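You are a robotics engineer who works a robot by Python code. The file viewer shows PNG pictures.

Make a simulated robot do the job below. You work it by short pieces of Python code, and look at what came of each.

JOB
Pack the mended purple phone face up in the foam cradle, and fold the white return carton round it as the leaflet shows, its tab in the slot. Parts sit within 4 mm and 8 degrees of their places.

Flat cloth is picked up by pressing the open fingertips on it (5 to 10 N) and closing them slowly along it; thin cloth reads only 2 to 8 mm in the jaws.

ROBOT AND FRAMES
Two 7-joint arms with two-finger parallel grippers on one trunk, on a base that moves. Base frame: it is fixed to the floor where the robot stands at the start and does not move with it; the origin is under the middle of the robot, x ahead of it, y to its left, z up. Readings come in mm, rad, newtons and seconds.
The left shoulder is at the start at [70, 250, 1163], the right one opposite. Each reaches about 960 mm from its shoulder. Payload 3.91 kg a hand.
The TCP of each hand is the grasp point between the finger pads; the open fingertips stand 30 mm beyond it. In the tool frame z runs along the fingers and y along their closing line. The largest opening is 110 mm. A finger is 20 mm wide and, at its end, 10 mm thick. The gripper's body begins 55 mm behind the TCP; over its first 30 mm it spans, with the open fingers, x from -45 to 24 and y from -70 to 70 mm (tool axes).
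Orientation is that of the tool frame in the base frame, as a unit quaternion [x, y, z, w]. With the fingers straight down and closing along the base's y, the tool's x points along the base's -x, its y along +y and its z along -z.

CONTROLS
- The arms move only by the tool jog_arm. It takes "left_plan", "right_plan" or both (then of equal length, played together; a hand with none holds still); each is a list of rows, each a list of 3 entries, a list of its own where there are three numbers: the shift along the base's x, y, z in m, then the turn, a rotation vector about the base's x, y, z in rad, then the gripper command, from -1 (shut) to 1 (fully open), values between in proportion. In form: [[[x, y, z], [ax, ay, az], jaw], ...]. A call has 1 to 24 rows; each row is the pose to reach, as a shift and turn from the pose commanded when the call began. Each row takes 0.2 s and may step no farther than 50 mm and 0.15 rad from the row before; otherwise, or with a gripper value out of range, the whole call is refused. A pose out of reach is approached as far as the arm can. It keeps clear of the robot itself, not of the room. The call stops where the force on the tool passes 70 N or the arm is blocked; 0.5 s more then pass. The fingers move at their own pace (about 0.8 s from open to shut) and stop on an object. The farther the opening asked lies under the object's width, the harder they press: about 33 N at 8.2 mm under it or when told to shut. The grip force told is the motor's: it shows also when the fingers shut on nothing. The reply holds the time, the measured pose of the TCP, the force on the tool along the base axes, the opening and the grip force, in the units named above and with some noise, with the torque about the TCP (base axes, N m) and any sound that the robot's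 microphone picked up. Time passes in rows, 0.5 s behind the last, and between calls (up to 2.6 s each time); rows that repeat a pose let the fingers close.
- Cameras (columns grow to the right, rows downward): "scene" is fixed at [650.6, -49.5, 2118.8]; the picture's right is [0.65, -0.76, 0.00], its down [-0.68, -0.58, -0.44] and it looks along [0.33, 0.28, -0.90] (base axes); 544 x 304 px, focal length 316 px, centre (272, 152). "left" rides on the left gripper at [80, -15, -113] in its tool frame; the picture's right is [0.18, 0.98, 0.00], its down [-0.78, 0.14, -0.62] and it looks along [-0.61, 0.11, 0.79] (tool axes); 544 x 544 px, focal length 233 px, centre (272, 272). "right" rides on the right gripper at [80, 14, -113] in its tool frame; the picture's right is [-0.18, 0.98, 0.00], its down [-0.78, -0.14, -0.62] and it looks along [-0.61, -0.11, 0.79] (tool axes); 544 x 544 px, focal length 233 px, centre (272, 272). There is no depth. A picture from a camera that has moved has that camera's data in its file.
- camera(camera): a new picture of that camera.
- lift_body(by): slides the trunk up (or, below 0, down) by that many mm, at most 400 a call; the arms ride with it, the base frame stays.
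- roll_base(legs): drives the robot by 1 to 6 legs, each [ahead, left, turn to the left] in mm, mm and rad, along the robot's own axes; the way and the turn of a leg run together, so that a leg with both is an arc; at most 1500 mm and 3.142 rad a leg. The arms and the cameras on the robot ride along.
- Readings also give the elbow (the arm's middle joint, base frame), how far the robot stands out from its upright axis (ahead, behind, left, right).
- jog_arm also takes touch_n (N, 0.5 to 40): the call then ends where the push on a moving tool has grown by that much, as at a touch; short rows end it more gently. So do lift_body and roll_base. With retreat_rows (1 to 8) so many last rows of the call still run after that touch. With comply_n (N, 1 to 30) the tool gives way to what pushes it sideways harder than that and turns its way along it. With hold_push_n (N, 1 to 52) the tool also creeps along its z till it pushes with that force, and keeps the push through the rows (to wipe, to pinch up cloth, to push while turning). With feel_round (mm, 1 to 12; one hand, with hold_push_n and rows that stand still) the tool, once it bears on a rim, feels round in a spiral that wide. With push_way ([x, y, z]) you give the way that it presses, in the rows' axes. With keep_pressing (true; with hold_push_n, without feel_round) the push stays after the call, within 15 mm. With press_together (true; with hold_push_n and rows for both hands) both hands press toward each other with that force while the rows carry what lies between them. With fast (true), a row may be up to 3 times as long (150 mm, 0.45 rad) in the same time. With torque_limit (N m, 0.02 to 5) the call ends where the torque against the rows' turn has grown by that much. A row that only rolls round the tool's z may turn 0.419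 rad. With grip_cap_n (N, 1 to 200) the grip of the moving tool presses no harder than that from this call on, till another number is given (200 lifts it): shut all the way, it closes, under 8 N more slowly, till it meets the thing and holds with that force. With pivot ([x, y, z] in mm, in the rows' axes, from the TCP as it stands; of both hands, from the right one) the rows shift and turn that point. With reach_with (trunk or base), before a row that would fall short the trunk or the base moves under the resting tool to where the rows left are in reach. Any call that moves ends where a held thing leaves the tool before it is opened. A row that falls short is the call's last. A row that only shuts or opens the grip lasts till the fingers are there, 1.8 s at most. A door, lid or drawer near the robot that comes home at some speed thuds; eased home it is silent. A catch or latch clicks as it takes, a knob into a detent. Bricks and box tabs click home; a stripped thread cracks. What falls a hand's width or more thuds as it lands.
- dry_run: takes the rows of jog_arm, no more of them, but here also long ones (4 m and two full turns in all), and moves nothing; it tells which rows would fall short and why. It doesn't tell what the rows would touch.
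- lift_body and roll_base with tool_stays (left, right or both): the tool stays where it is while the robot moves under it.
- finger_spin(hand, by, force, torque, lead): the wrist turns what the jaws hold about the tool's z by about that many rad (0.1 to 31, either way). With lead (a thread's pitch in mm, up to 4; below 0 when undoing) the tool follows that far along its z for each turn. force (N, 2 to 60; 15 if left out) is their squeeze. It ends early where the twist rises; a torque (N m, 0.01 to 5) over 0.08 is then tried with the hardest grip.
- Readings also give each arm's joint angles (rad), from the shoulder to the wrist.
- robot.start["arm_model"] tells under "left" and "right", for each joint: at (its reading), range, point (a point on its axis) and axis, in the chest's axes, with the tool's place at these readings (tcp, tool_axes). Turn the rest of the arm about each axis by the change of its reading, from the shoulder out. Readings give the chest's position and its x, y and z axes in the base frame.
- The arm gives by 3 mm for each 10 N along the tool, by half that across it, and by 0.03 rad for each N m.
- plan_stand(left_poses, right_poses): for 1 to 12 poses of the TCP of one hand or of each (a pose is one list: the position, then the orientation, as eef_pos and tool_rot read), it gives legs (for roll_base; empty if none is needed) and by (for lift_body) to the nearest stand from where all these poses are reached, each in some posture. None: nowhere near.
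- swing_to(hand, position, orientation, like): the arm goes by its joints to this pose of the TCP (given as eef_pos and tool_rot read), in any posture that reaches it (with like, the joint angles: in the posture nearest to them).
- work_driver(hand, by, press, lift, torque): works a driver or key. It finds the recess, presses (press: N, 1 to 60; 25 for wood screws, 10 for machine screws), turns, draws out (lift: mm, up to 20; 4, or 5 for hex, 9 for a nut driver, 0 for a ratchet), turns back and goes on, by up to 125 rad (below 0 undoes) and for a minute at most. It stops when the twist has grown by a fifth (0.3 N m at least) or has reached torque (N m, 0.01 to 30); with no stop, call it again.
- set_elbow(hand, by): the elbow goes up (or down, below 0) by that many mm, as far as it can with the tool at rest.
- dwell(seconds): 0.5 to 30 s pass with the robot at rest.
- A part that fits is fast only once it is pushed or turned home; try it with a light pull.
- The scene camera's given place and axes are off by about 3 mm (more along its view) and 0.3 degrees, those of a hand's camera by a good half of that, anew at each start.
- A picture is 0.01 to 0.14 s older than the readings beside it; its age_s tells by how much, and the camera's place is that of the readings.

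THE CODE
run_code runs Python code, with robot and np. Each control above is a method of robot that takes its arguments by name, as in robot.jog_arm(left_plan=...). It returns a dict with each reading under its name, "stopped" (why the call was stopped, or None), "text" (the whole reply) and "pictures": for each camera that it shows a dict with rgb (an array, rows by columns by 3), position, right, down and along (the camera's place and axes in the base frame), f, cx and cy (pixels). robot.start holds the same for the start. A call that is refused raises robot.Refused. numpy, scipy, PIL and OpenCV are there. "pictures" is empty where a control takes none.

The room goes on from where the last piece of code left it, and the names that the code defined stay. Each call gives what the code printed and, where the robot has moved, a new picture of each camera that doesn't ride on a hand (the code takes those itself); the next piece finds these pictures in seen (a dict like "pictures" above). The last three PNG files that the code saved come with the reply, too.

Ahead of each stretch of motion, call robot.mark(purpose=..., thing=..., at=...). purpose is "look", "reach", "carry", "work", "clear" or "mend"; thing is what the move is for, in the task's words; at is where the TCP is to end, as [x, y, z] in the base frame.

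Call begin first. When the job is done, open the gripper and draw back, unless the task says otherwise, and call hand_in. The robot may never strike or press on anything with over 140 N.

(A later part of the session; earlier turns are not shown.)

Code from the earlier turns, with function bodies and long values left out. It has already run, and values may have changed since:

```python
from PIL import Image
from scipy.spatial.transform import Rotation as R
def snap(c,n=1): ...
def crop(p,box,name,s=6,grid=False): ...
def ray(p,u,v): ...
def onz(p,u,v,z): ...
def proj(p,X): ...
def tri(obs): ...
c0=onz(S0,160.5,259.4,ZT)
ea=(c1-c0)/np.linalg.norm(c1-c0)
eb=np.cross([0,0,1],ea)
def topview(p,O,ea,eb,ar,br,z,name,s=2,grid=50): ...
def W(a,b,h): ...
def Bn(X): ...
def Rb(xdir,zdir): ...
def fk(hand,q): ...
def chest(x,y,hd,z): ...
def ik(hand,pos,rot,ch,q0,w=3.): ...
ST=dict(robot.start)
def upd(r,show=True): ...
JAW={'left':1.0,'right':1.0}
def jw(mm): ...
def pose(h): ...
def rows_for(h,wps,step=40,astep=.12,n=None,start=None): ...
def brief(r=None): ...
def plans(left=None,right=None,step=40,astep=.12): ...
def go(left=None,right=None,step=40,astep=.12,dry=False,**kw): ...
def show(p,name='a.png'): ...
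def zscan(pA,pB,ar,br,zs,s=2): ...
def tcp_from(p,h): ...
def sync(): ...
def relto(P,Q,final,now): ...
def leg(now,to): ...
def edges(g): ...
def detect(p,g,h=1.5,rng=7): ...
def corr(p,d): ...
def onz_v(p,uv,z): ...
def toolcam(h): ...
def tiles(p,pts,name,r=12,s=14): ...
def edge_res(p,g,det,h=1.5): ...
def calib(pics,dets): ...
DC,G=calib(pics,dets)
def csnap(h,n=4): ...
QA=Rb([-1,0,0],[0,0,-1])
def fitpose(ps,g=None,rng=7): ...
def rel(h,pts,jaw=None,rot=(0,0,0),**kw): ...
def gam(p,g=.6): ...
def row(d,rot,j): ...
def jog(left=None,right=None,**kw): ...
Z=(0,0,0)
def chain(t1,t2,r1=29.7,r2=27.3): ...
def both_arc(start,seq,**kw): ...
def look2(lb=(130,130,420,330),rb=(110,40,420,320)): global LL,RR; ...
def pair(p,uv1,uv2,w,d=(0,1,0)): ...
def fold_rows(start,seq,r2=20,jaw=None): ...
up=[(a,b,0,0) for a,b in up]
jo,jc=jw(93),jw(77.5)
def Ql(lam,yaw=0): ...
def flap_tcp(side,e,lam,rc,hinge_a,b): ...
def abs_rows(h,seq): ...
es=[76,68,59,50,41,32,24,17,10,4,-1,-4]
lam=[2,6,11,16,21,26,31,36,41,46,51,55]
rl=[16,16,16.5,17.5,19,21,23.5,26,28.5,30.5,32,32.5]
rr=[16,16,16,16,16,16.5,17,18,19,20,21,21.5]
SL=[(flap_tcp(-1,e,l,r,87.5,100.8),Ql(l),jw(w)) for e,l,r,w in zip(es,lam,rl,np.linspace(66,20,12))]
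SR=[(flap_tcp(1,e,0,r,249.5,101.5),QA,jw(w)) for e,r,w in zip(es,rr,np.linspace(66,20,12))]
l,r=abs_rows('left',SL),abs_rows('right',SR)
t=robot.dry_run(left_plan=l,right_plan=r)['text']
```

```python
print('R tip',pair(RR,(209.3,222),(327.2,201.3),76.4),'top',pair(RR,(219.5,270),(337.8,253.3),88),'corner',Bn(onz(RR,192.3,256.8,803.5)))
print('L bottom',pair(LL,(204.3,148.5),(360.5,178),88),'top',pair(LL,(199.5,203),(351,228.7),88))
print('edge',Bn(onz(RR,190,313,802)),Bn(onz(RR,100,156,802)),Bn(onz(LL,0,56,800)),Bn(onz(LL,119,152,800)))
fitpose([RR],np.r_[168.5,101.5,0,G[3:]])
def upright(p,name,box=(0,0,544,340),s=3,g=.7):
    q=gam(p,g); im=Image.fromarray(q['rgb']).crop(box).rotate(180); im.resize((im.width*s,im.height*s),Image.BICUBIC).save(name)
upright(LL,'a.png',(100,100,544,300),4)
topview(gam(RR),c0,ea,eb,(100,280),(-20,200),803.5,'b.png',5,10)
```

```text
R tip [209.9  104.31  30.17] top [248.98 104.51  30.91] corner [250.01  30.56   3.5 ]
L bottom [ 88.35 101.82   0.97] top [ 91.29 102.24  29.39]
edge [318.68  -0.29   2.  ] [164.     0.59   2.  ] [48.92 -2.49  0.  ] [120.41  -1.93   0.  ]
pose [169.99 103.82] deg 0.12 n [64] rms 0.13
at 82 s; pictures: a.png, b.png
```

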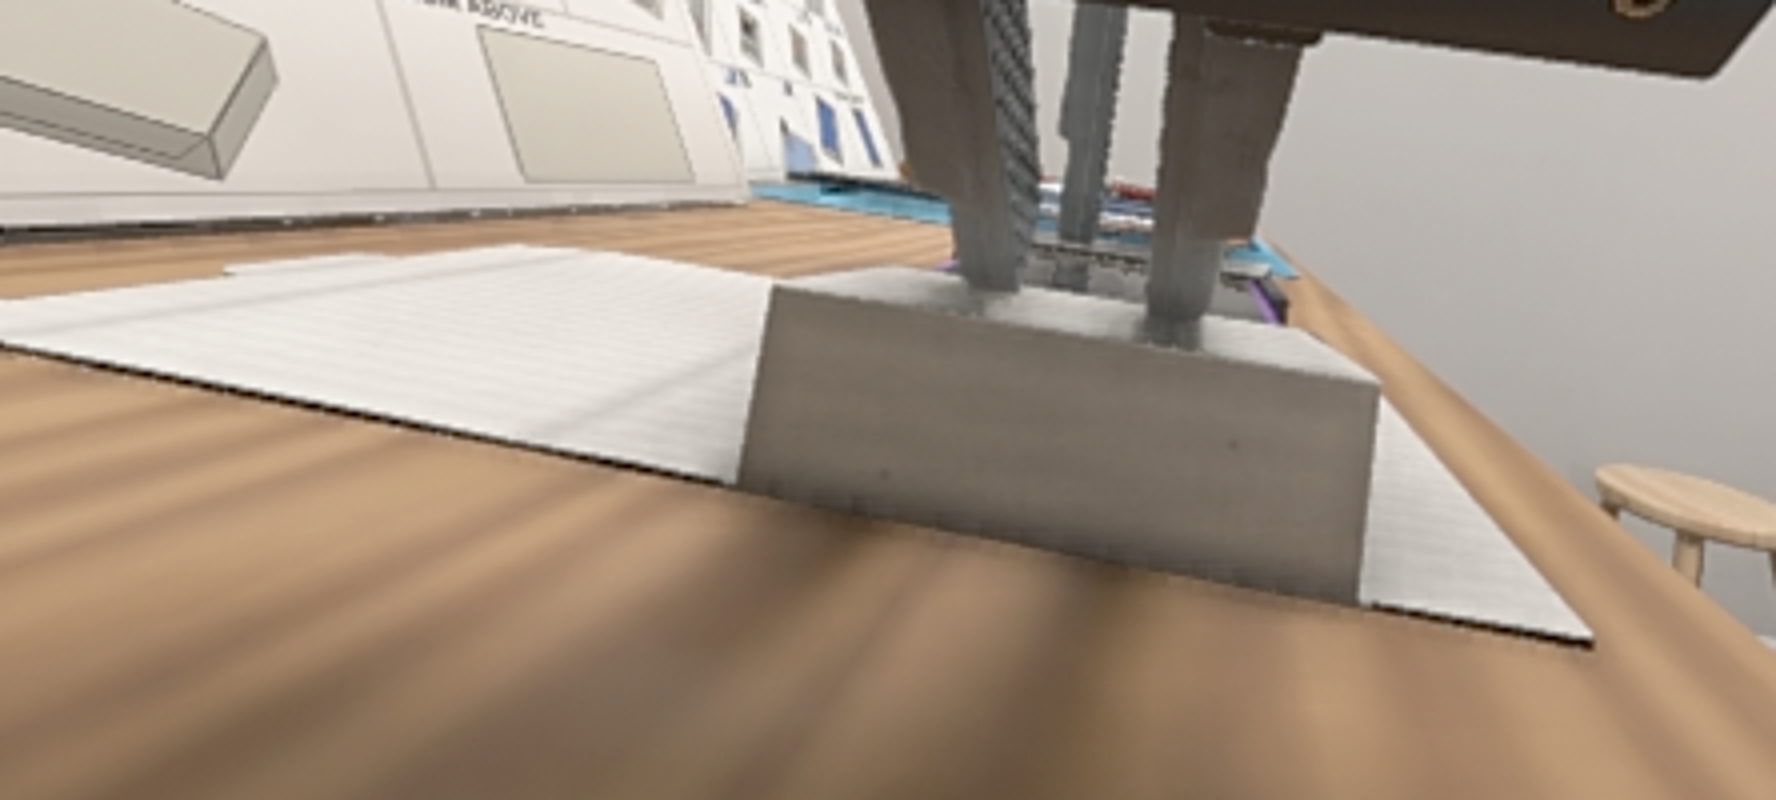

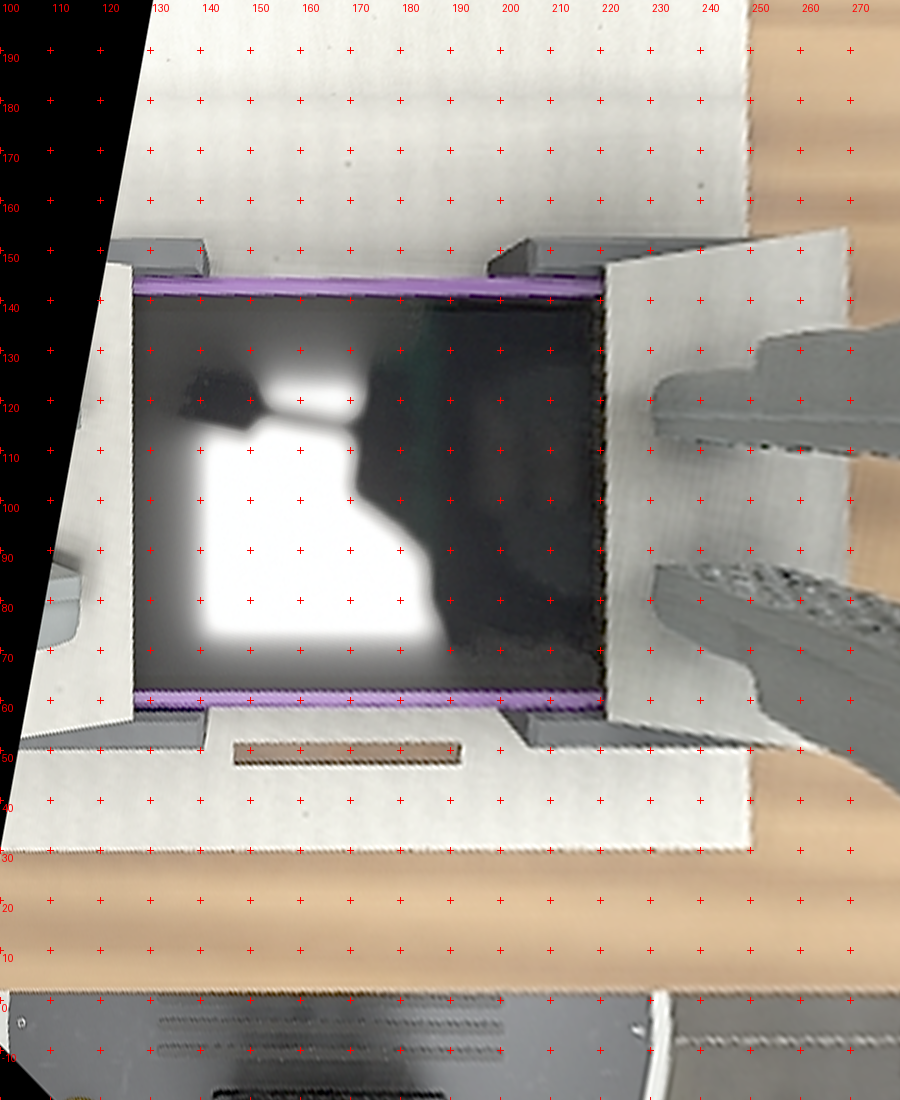

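```python
robot.mark(purpose='work',thing='white return carton',at=[float(v) for v in W(95,60.5,55)])
ds=[0,0,1,4,9,15]
jog([row((0,-d,0),Z,JAW['left']) for d in ds],[row((0,-d,0),Z,JAW['right']) for d in ds],hold_push_n=7,push_way=[0,0,-1])
RR=csnap('right',2); g=fitpose([RR],np.r_[170,90,0,G[3:]],rng=9)
if g[1]<93 and abs(g[2])<.03:
    ds=[4,10,16,22,26,27]
    jog([row((0,-d,0),Z,JAW['left']) for d in ds],[row((0,-d,0),Z,JAW['right']) for d in ds],hold_push_n=7,push_way=[0,0,-1])
    RR=csnap('right',2); g=fitpose([RR],np.r_[170,g[1]-27,0,G[3:]],rng=9)
LL=csnap('left',2)
upright(LL,'a.png',(100,100,544,300),4)
topview(gam(RR),c0,ea,eb,(100,280),(-40,180),803.5,'b.png',5,10)
```

```text
t 84.0 stopped: None
left B [93.37 90.18 55.2 ] x [-0.566, 0.001, -0.825] z [0.825, 0.0, -0.566] F [ 0.09 -0.4   7.3 ] w 20.2 gf 0.0 q [ 0.56  0.88 -0.85  1.97  1.71 -0.96 -0.93]
right B [227.3   88.41  59.5 ] x [-1.0, -0.001, -0.001] z [0.001, 0.004, -1.0] F [0.44 4.78 5.8 ] w 19.2 gf 0.1 q [ 1.26  0.36 -1.52  1.85 -1.87  1.6  -0.11]
left joints allow a turn about the tool's z of : [2.094, -4.014]
right joints allow a turn about the tool's z of : [3.316, -2.967]
pose [171.35  97.9 ] deg -3.4 n [40] rms 0.13
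at 84 s; pictures: scene, a.png, b.png
```

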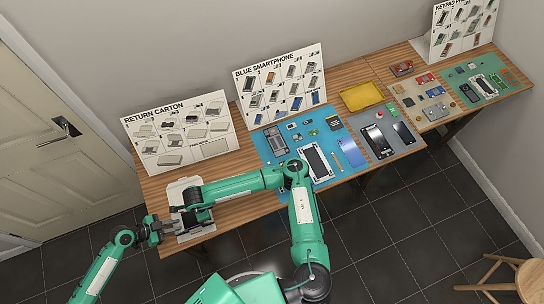

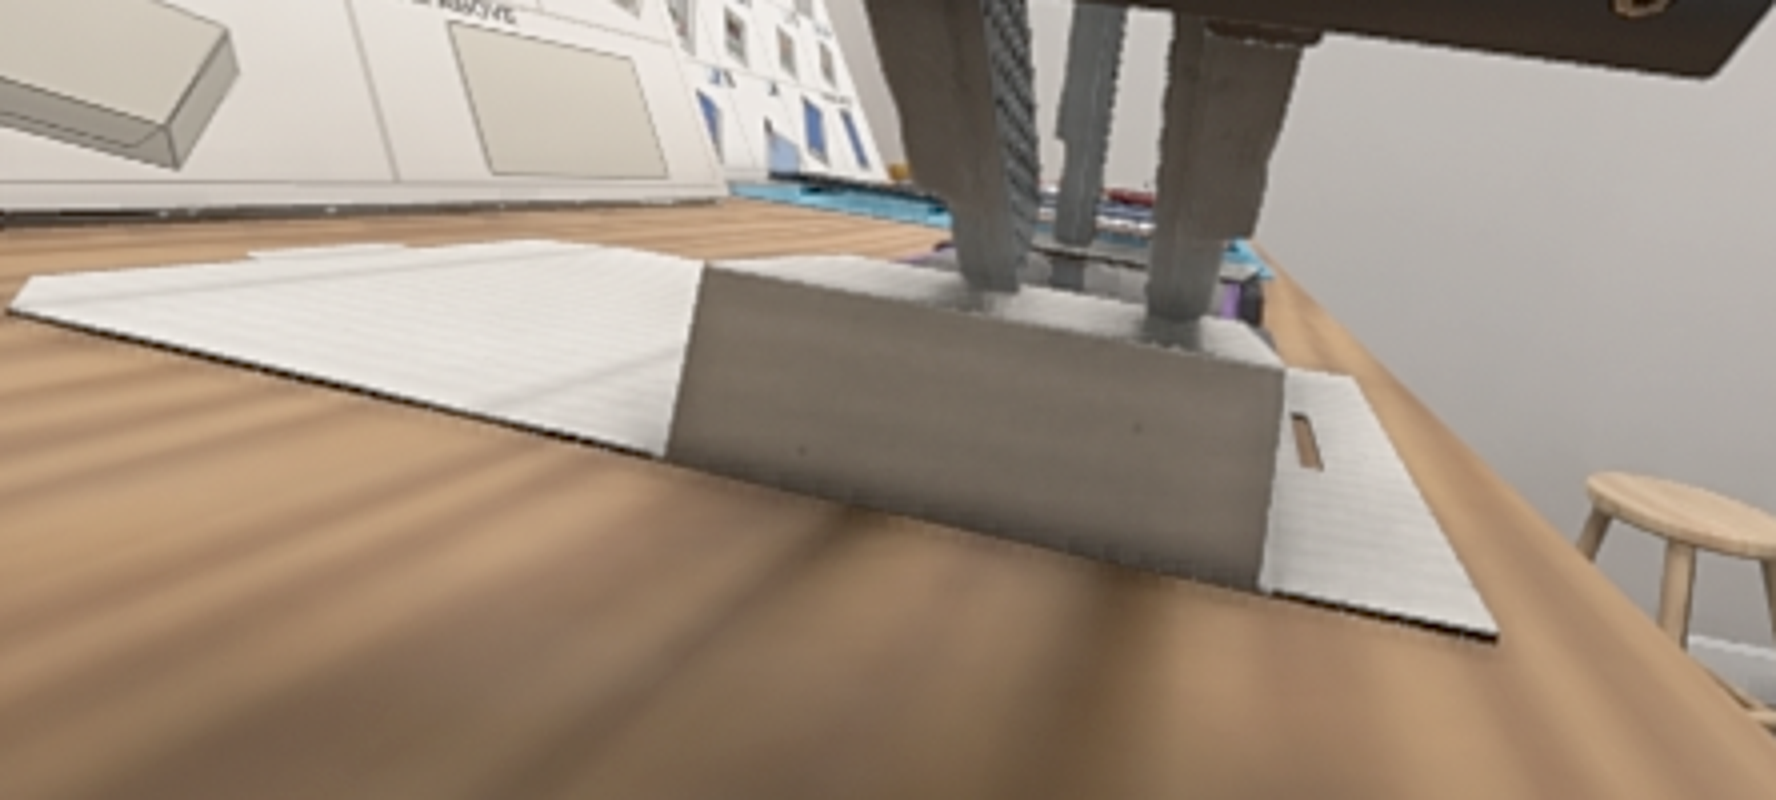

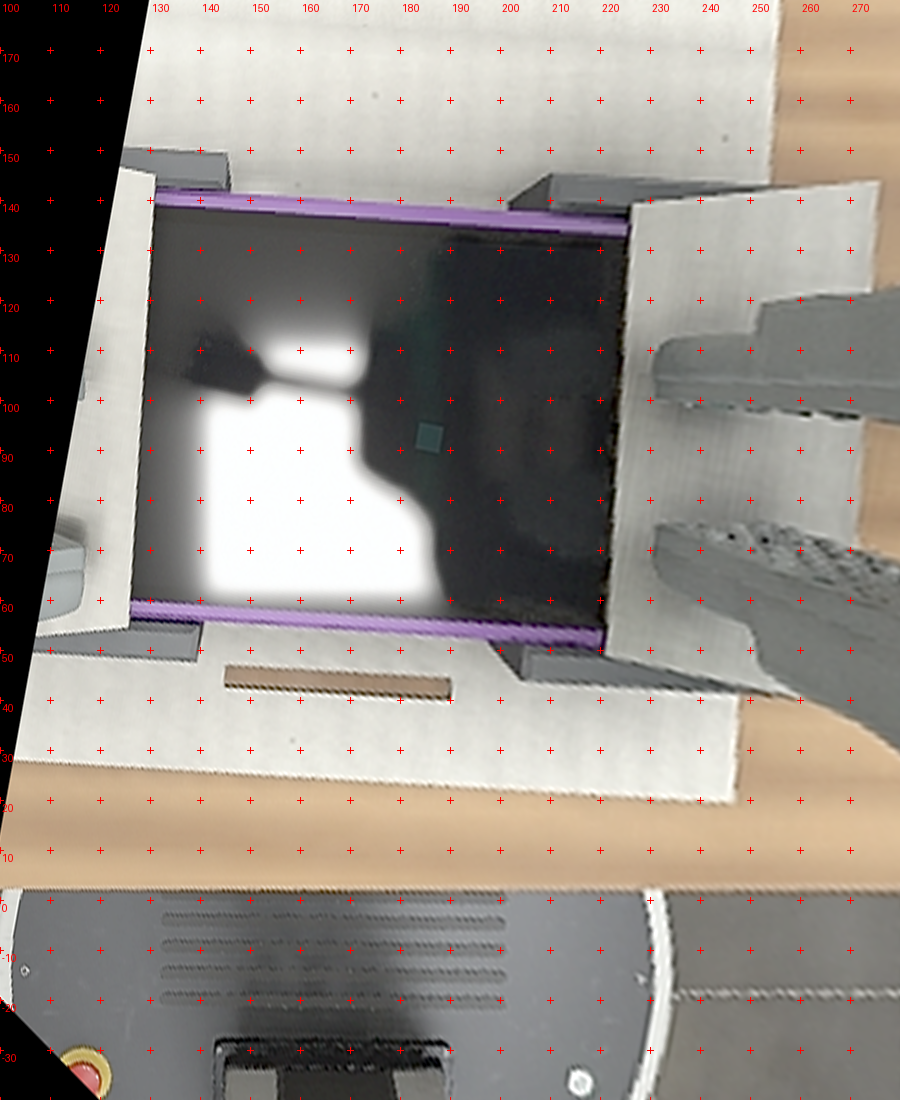

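```python
sync(); Pr=Bn(pose('right')[0]); print(Pr)
robot.mark(purpose='mend',thing='white return carton',at=[float(v) for v in W(244.2,93.6,42)])
db=93.6-Pr[1]; da=244.2-Pr[0]; yw=np.radians(-3.4)
jo=jw(103); jl=JAW['left']
rr=[row((0,0,3),Z,JAW['right']),row((da*.3,db*.4,6),(0,0,yw*.3),jo),row((da*.6,db*.8,7),(0,0,yw*.7),jo),row((da*.9,db,7),(0,0,yw),jo),row((da,db,4),(0,0,yw),jo),row((da,db,-4),(0,0,yw),jo),row((da,db,-13),(0,0,yw),jo),row((da,db,-20),(0,0,yw),jo)]
jog([row((0,0,2.5),Z,jl)]*len(rr),rr)
jog(None,[row(Z,Z,jw(84))]*2)
RR=csnap('right',2); print(Bn(tcp_from(RR['raw'],'right')[0])); g=fitpose([RR],g,rng=9)
show(RR,'b.png')
```

```text
[227.22  90.38  61.66]
t 86.0 stopped: None
left B [95.36 88.37 54.5 ] x [-0.573, -0.0, -0.82] z [0.82, -0.004, -0.573] F [-0.13  0.27  0.9 ] w 20.2 gf 0.1 q [ 0.57  0.87 -0.85  1.97  1.7  -0.97 -0.92]
right B [243.47  91.77  56.9 ] x [-0.999, 0.048, 0.015] z [-0.017, -0.055, -0.998] F [ 6.02  3.17 46.8 ] w 102.8 gf 0.1 q [ 1.24  0.4  -1.49  1.83 -1.82  1.59 -0.12]
left joints allow a turn about the tool's z of : [2.094, -4.014]
right joints allow a turn about the tool's z of : [3.316, -2.967]
t 87.3 stopped: None
left B [94.32 86.41 57.5 ] x [-0.573, -0.0, -0.82] z [0.82, -0.004, -0.573] F [-0.09  0.4   1.5 ] w 20.2 gf 0.1 q [ 0.57  0.87 -0.85  1.96  1.7  -0.97 -0.92]
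right B [241.24  87.23  56.5 ] x [-0.999, 0.042, 0.022] z [-0.025, -0.066, -0.997] F [  2.6  -10.31  47.3 ] w 85.8 gf 7.0 q [ 1.24  0.4  -1.49  1.83 -1.81  1.58 -0.12]
left_mean force : [-0.1, 0.03, 1.11]
right_mean force : [2.05, -6.46, 45.35]
right joints allow a turn about the tool's z of : [3.316, -2.967]
[242.61  87.98  58.85]
pose [211.55  83.07] deg -9.61 n [13] rms 0.13
at 87 s; pictures: scene, b.png
```

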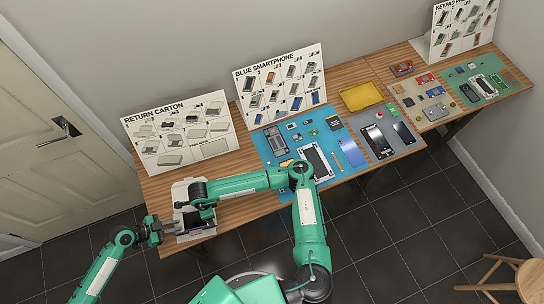

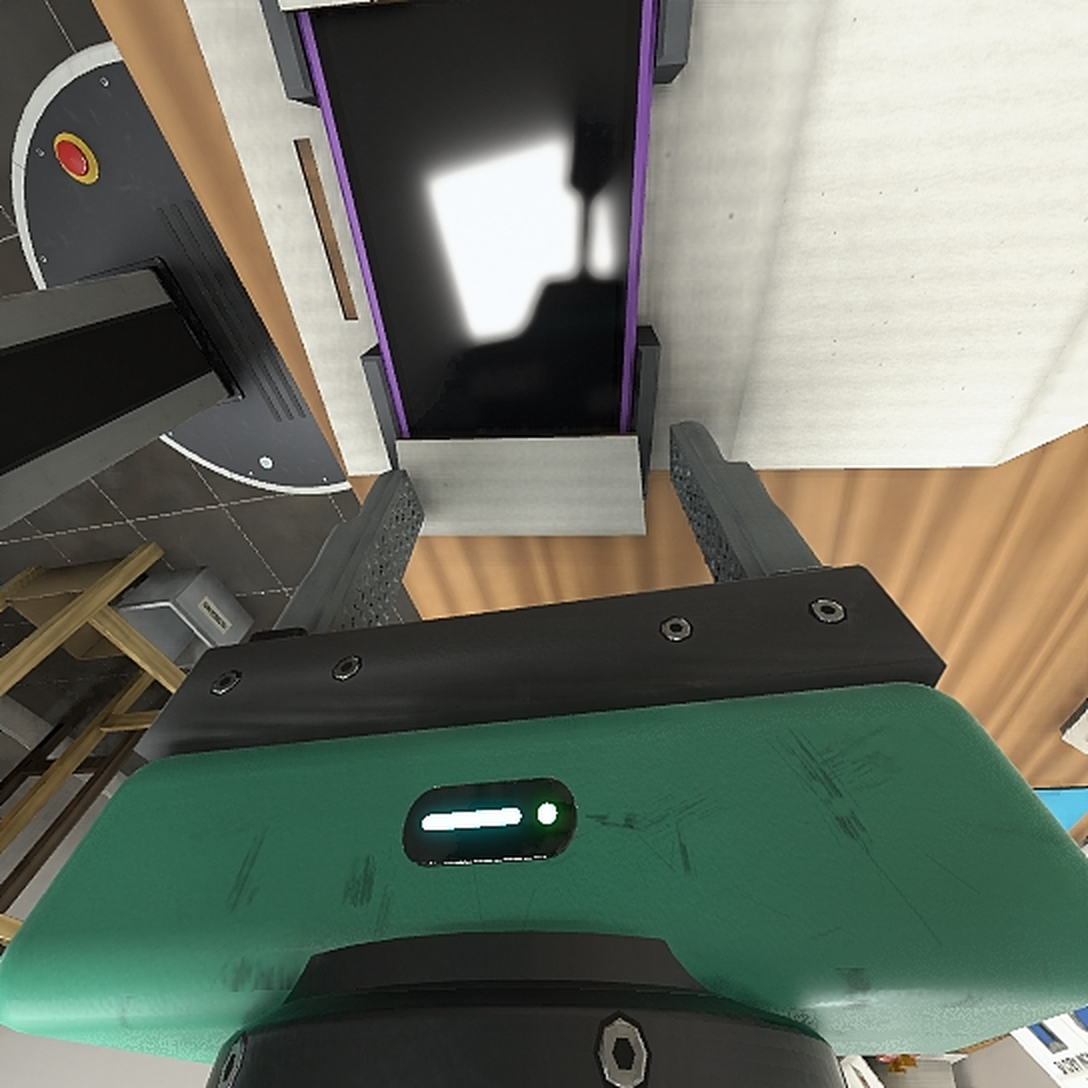

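```python
robot.mark(purpose='mend',thing='white return carton',at=[float(v) for v in W(244,90,80)])
rel('right',[(0,-1,6),(0,-2.5,13),(0,-4,19),(0,-5,27),(0,-5,36)])
RR=csnap('right',3); print(Bn(tcp_from(RR['raw'],'right')[0]))
LL=csnap('left',3)
upright(LL,'a.png',(100,100,544,300),4)
show(RR,'b.png')
topview(gam(RR),c0,ea,eb,(80,320),(-30,260),803.5,'c.png',4,20)
```

```text
t 89.1 stopped: None
left B [95.24 89.76 57.5 ] x [-0.573, -0.002, -0.82] z [0.82, -0.003, -0.573] F [-0.27 -0.13  0.9 ] w 20.2 gf 0.0 q [ 0.57  0.88 -0.85  1.97  1.7  -0.97 -0.92]
right B [242.57  85.43  75.5 ] x [-0.998, 0.058, -0.001] z [0.0, -0.002, -1.0] F [-0.27 -0.13  1.1 ] w 83.9 gf 0.1 q [ 1.27  0.4  -1.49  1.89 -1.85  1.62 -0.05]
right joints allow a turn about the tool's z of : [3.142, -2.967]
[242.99  86.44  76.69]
at 89 s; pictures: scene, a.png, b.png, c.png
```

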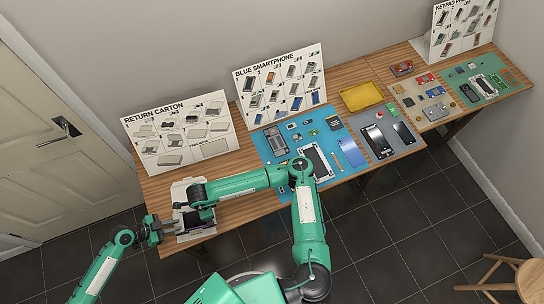

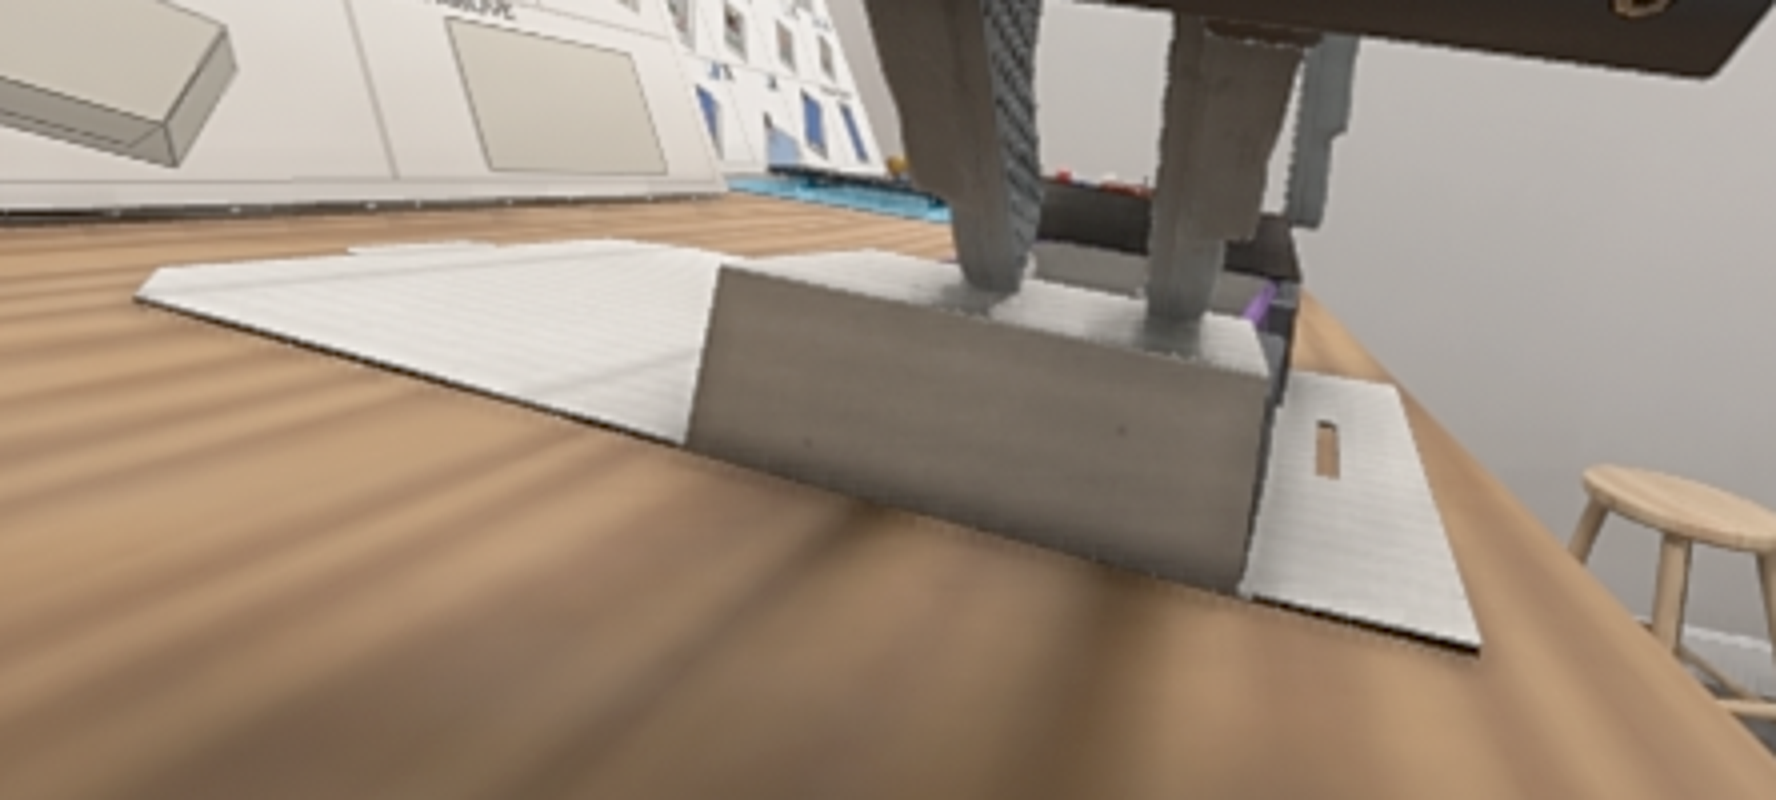

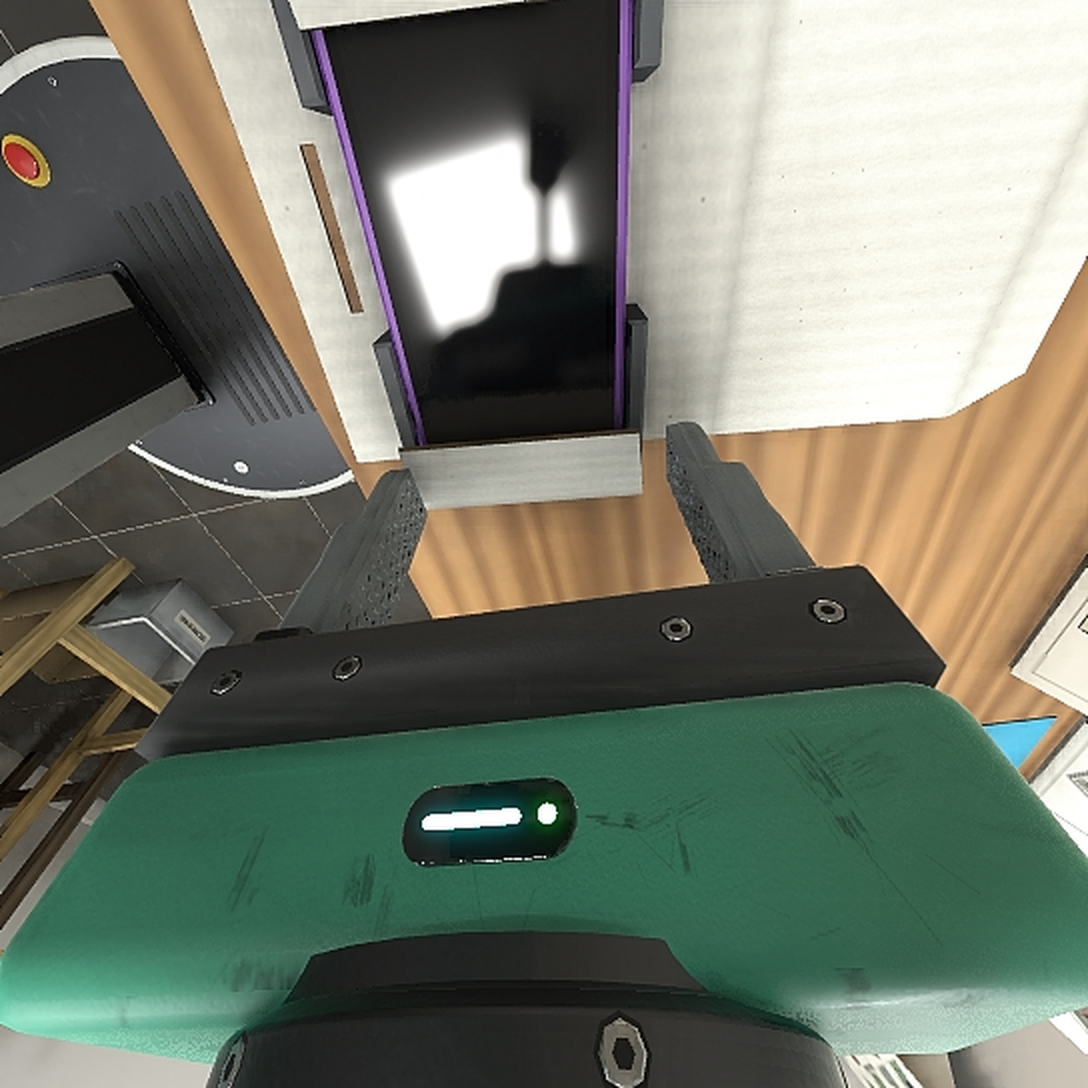

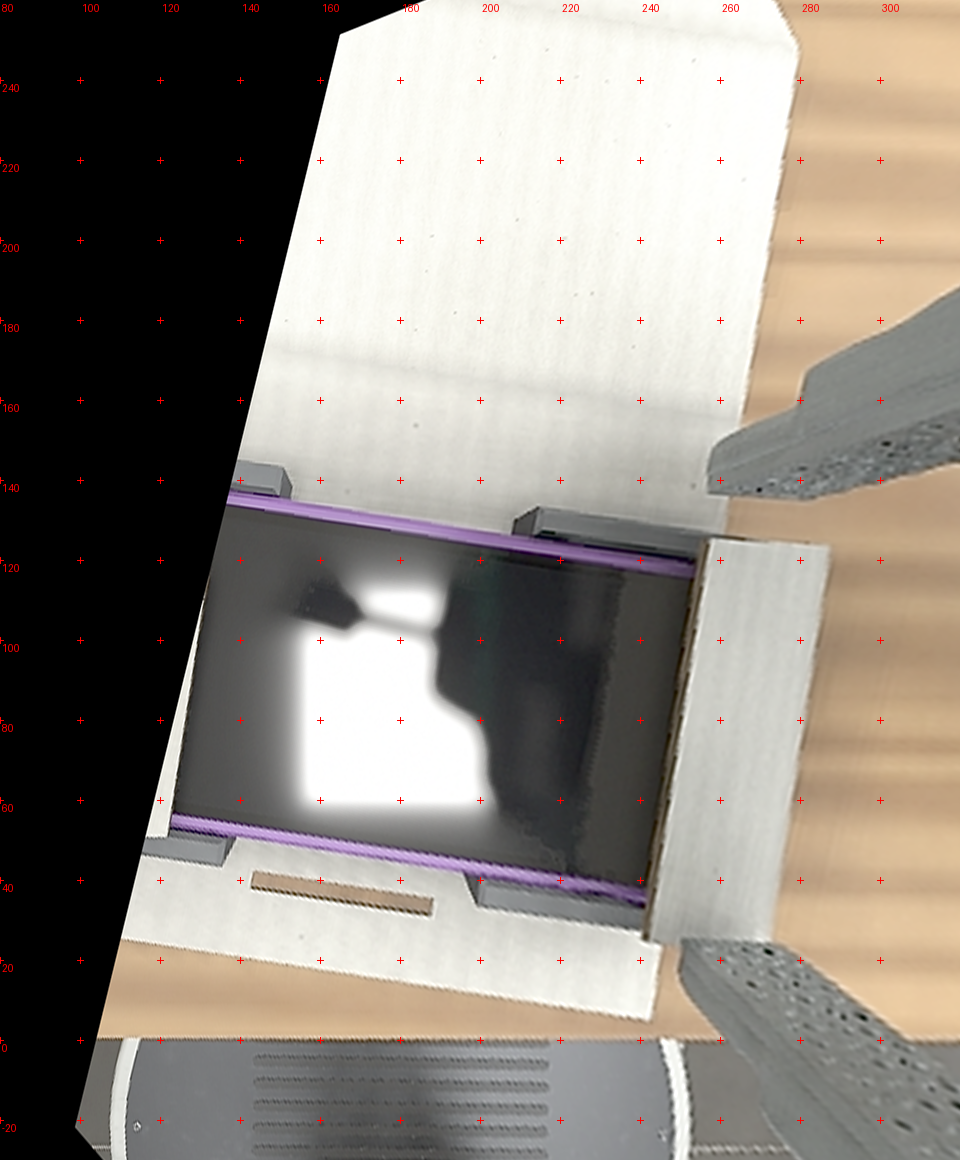

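```python
g=fitpose([RR],np.r_[173.8,91.1,np.radians(-8.8),G[3:]])
def cv_(g): return (-np.sin(g[2]),np.cos(g[2]),0)
def cu_(g): return np.array((np.cos(g[2]),np.sin(g[2]),0))
def toC(P,g): return R.from_rotvec([0,0,-g[2]]).apply(np.array(P)-[g[0],g[1],0])
def frC(P,g): return R.from_rotvec([0,0,g[2]]).apply(np.array(P,float))+[g[0],g[1],0]
print('tip',toC(pair(RR,(200.3,225.3),(320,216.5),76.4,cv_(g)),g),'top',toC(pair(RR,(207,255),(320.7,247),88,cv_(g)),g))
sync()
T=frC((73,0,0),g); Q=Ql(0,np.degrees(g[2])); jo=jw(104)
P0=Bn(pose('right')[0])
jog(None,abs_rows('right',[((*((P0[:2]+T[:2])/2),78),Ql(0,-6),jo),((T[0],T[1],76),Q,jo),((T[0],T[1],68),Q,jo)]))
rel('right',[(0,0,-z) for z in (5,10,15,20,25)],touch_n=4)
RR=csnap('right',2); print(toC(Bn(tcp_from(RR['raw'],'right')[0]),fitpose([RR],g)))
show(RR,'b.png')
```

```text
pose [174.85  90.17] deg -8.64 n [58] rms 0.92
tip [54.96  1.33 48.38] top [87.14 -0.31 33.47]
t 90.3 stopped: None
left B [95.29 89.67 57.1 ] x [-0.573, -0.002, -0.82] z [0.82, -0.003, -0.573] F [0.36 0.4  1.8 ] w 20.2 gf 0.1 q [ 0.57  0.88 -0.85  1.97  1.7  -0.97 -0.92]
right B [248.09  76.66  64.2 ] x [-0.99, 0.143, -0.001] z [0.001, -0.004, -1.0] F [-0.18  0.14 -0.6 ] w 103.8 gf 0.1 q [ 1.25  0.41 -1.5   1.92 -1.87  1.61  0.04]
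right joints allow a turn about the tool's z of : [3.142, -2.967]
t 92.1 stopped: None
left B [95.29 89.67 57.  ] x [-0.573, -0.002, -0.82] z [0.82, -0.003, -0.573] F [0.99 0.26 1.3 ] w 20.2 gf 0.2 q [ 0.57  0.88 -0.85  1.97  1.7  -0.97 -0.92]
right B [247.3   78.95  38.4 ] x [-0.99, 0.143, -0.001] z [0.0, -0.002, -1.0] F [-0.36  0.05 -0.5 ] w 103.8 gf 0.0 q [ 1.22  0.41 -1.52  1.89 -1.91  1.58  0.03]
right joints allow a turn about the tool's z of : [3.142, -2.967]
pose [174.05  90.36] deg -8.58 n [48] rms 0.16
[73.56 -0.1  39.58]
at 92 s; pictures: scene, b.png
```

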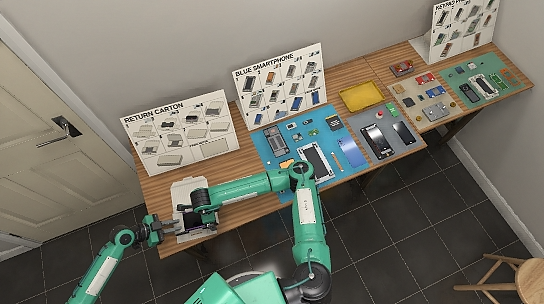

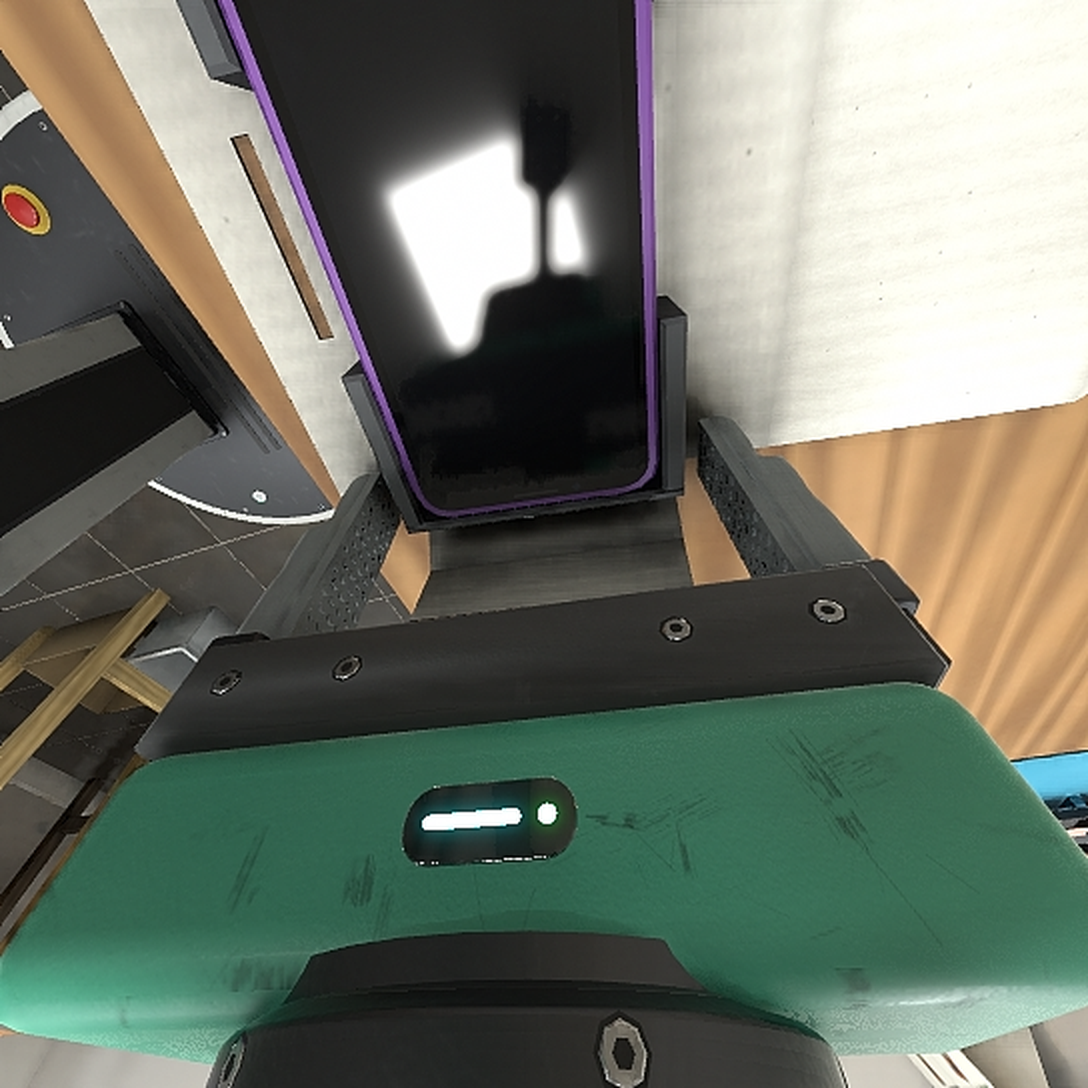

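```python
g=np.r_[174.05,90.36,np.radians(-8.58),G[3:]]
d=cu_(g)*4
rel('right',[(d[0],d[1],0,jw(104)),(d[0],d[1],0,jw(83.5)),(d[0],d[1],0,jw(83.5))])
if ST['right_grip_width']>86 and abs(ST['right_wrist_force'][2])<4:
    robot.mark(purpose='work',thing='white return carton',at=[float(v) for v in W(247.5,61.5,39)])
    g1=g.copy(); g1[:3]=(170,61.5,0)
    l=[];r=[]
    for t in [.05,.16,.32,.5,.68,.84,.95,1]:
        gt=g+(g1-g)*t
        l.append(row(frC((-58.9,-8.1,0),gt)-frC((-58.9,-8.1,0),g),Z,JAW['left']))
        r.append(row(frC((77.5,0,0),gt)-frC((77.5,0,0),g),(0,0,gt[2]-g[2]),JAW['right']))
    jog(l,r)
    RR=csnap('right',2); g=fitpose([RR],g1); print(Bn(tcp_from(RR['raw'],'right')[0]))
    LL=csnap('left',3); print(Bn(tcp_from(LL['raw'],'left')[0]))
    upright(LL,'a.png',(100,100,544,300),4)
    topview(gam(RR),c0,ea,eb,(100,280),(-40,180),803.5,'b.png',5,10)
```

```text
t 93.1 stopped: None
left B [94.11 88.43 55.5 ] x [-0.573, -0.002, -0.82] z [0.82, -0.003, -0.573] F [-0.13  0.27  1.8 ] w 20.2 gf 0.0 q [ 0.57  0.88 -0.85  1.97  1.7  -0.97 -0.92]
right B [249.72  79.24  38.6 ] x [-0.989, 0.149, -0.003] z [0.002, -0.002, -1.0] F [-1.12 -0.66  0.5 ] w 87.6 gf 16.5 q [ 1.22  0.42 -1.52  1.9  -1.91  1.58  0.04]
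left_mean force : [0.0, 0.13, 1.24]
right_mean force : [-1.02, -0.09, -0.07]
right joints allow a turn about the tool's z of : [3.142, -2.967]
t 94.9 stopped: None
left B [90.5 50.8 55.3] x [-0.573, -0.002, -0.82] z [0.82, -0.003, -0.573] F [-0.17  0.81  1.9 ] w 20.2 gf 0.0 q [ 0.5   0.94 -0.85  2.08  1.67 -0.92 -0.88]
right B [248.77  61.63  39.4 ] x [-1.0, 0.004, -0.001] z [0.001, -0.004, -1.0] F [ 0.23  0.45 -0.2 ] w 87.5 gf 15.6 q [ 1.22  0.42 -1.54  1.94 -1.91  1.58 -0.07]
left joints allow a turn about the tool's z of : [2.094, -3.84]
right joints allow a turn about the tool's z of : [3.316, -2.967]
pose [171.55  55.87] deg -0.74 n [23] rms 0.1
[248.78  62.66  41.99]
[92.25 49.9  56.3 ]
at 95 s; pictures: scene, a.png, b.png
```

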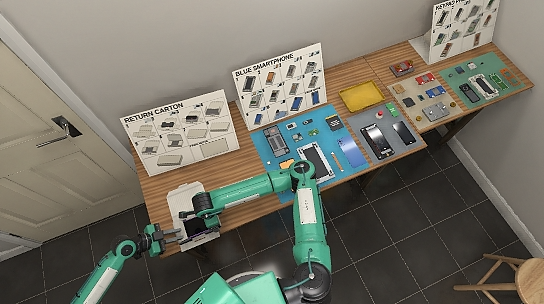

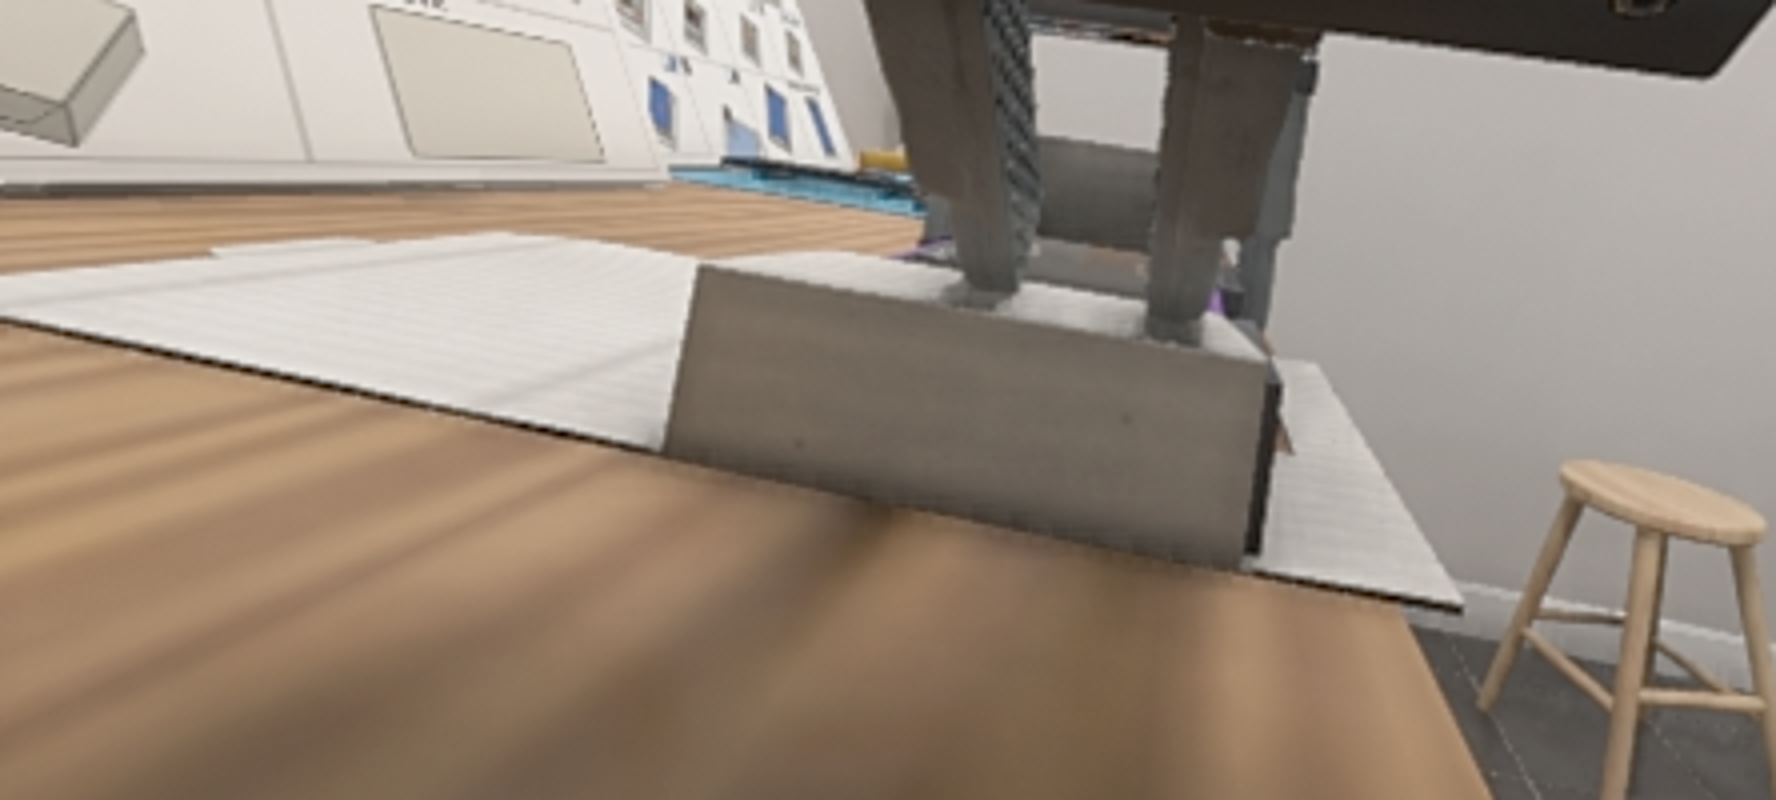

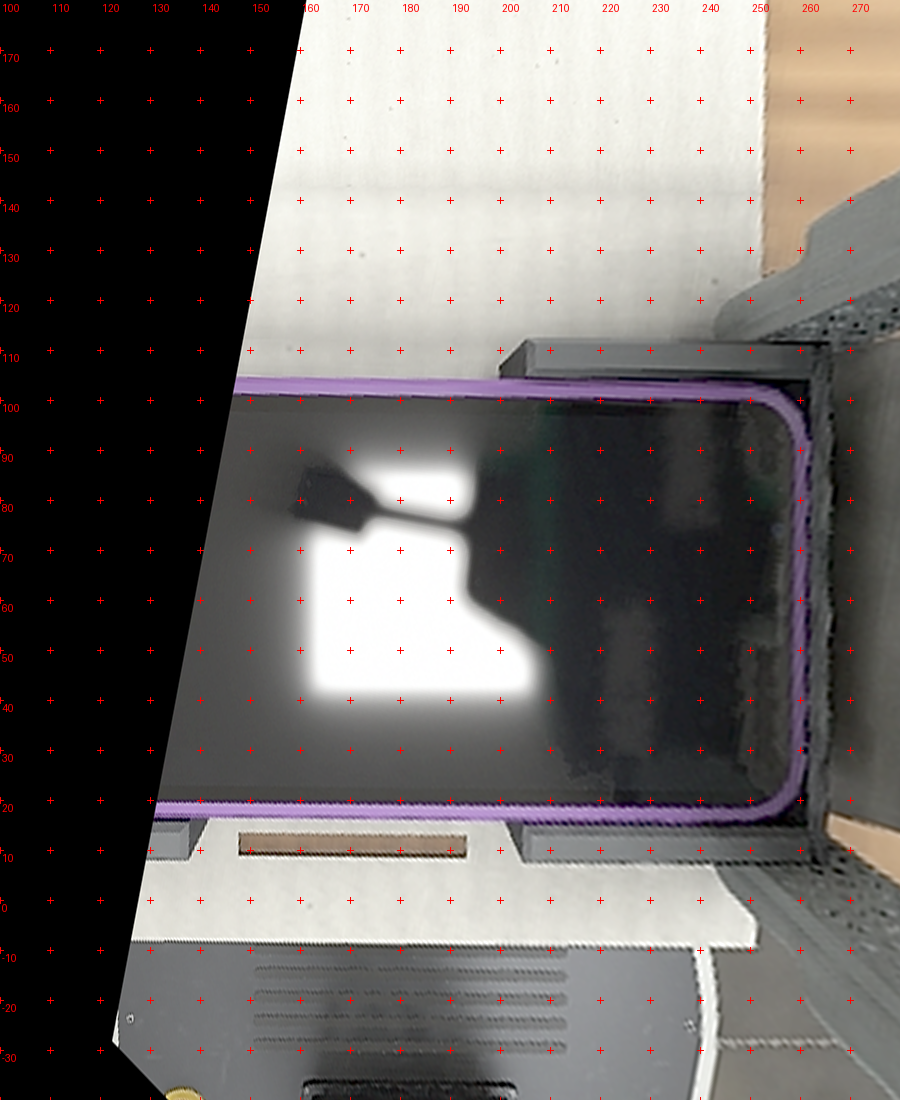

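```python
crop(gam(RR),(150,200,400,320),'a.png',6,10)
crop(gam(LL),(160,130,400,290),'b.png',6,10)
crop(snap('scene',6),(150,170,240,255),'c.png',10,10)
```

```text
at 95 s; pictures: a.png, b.png, c.png
```

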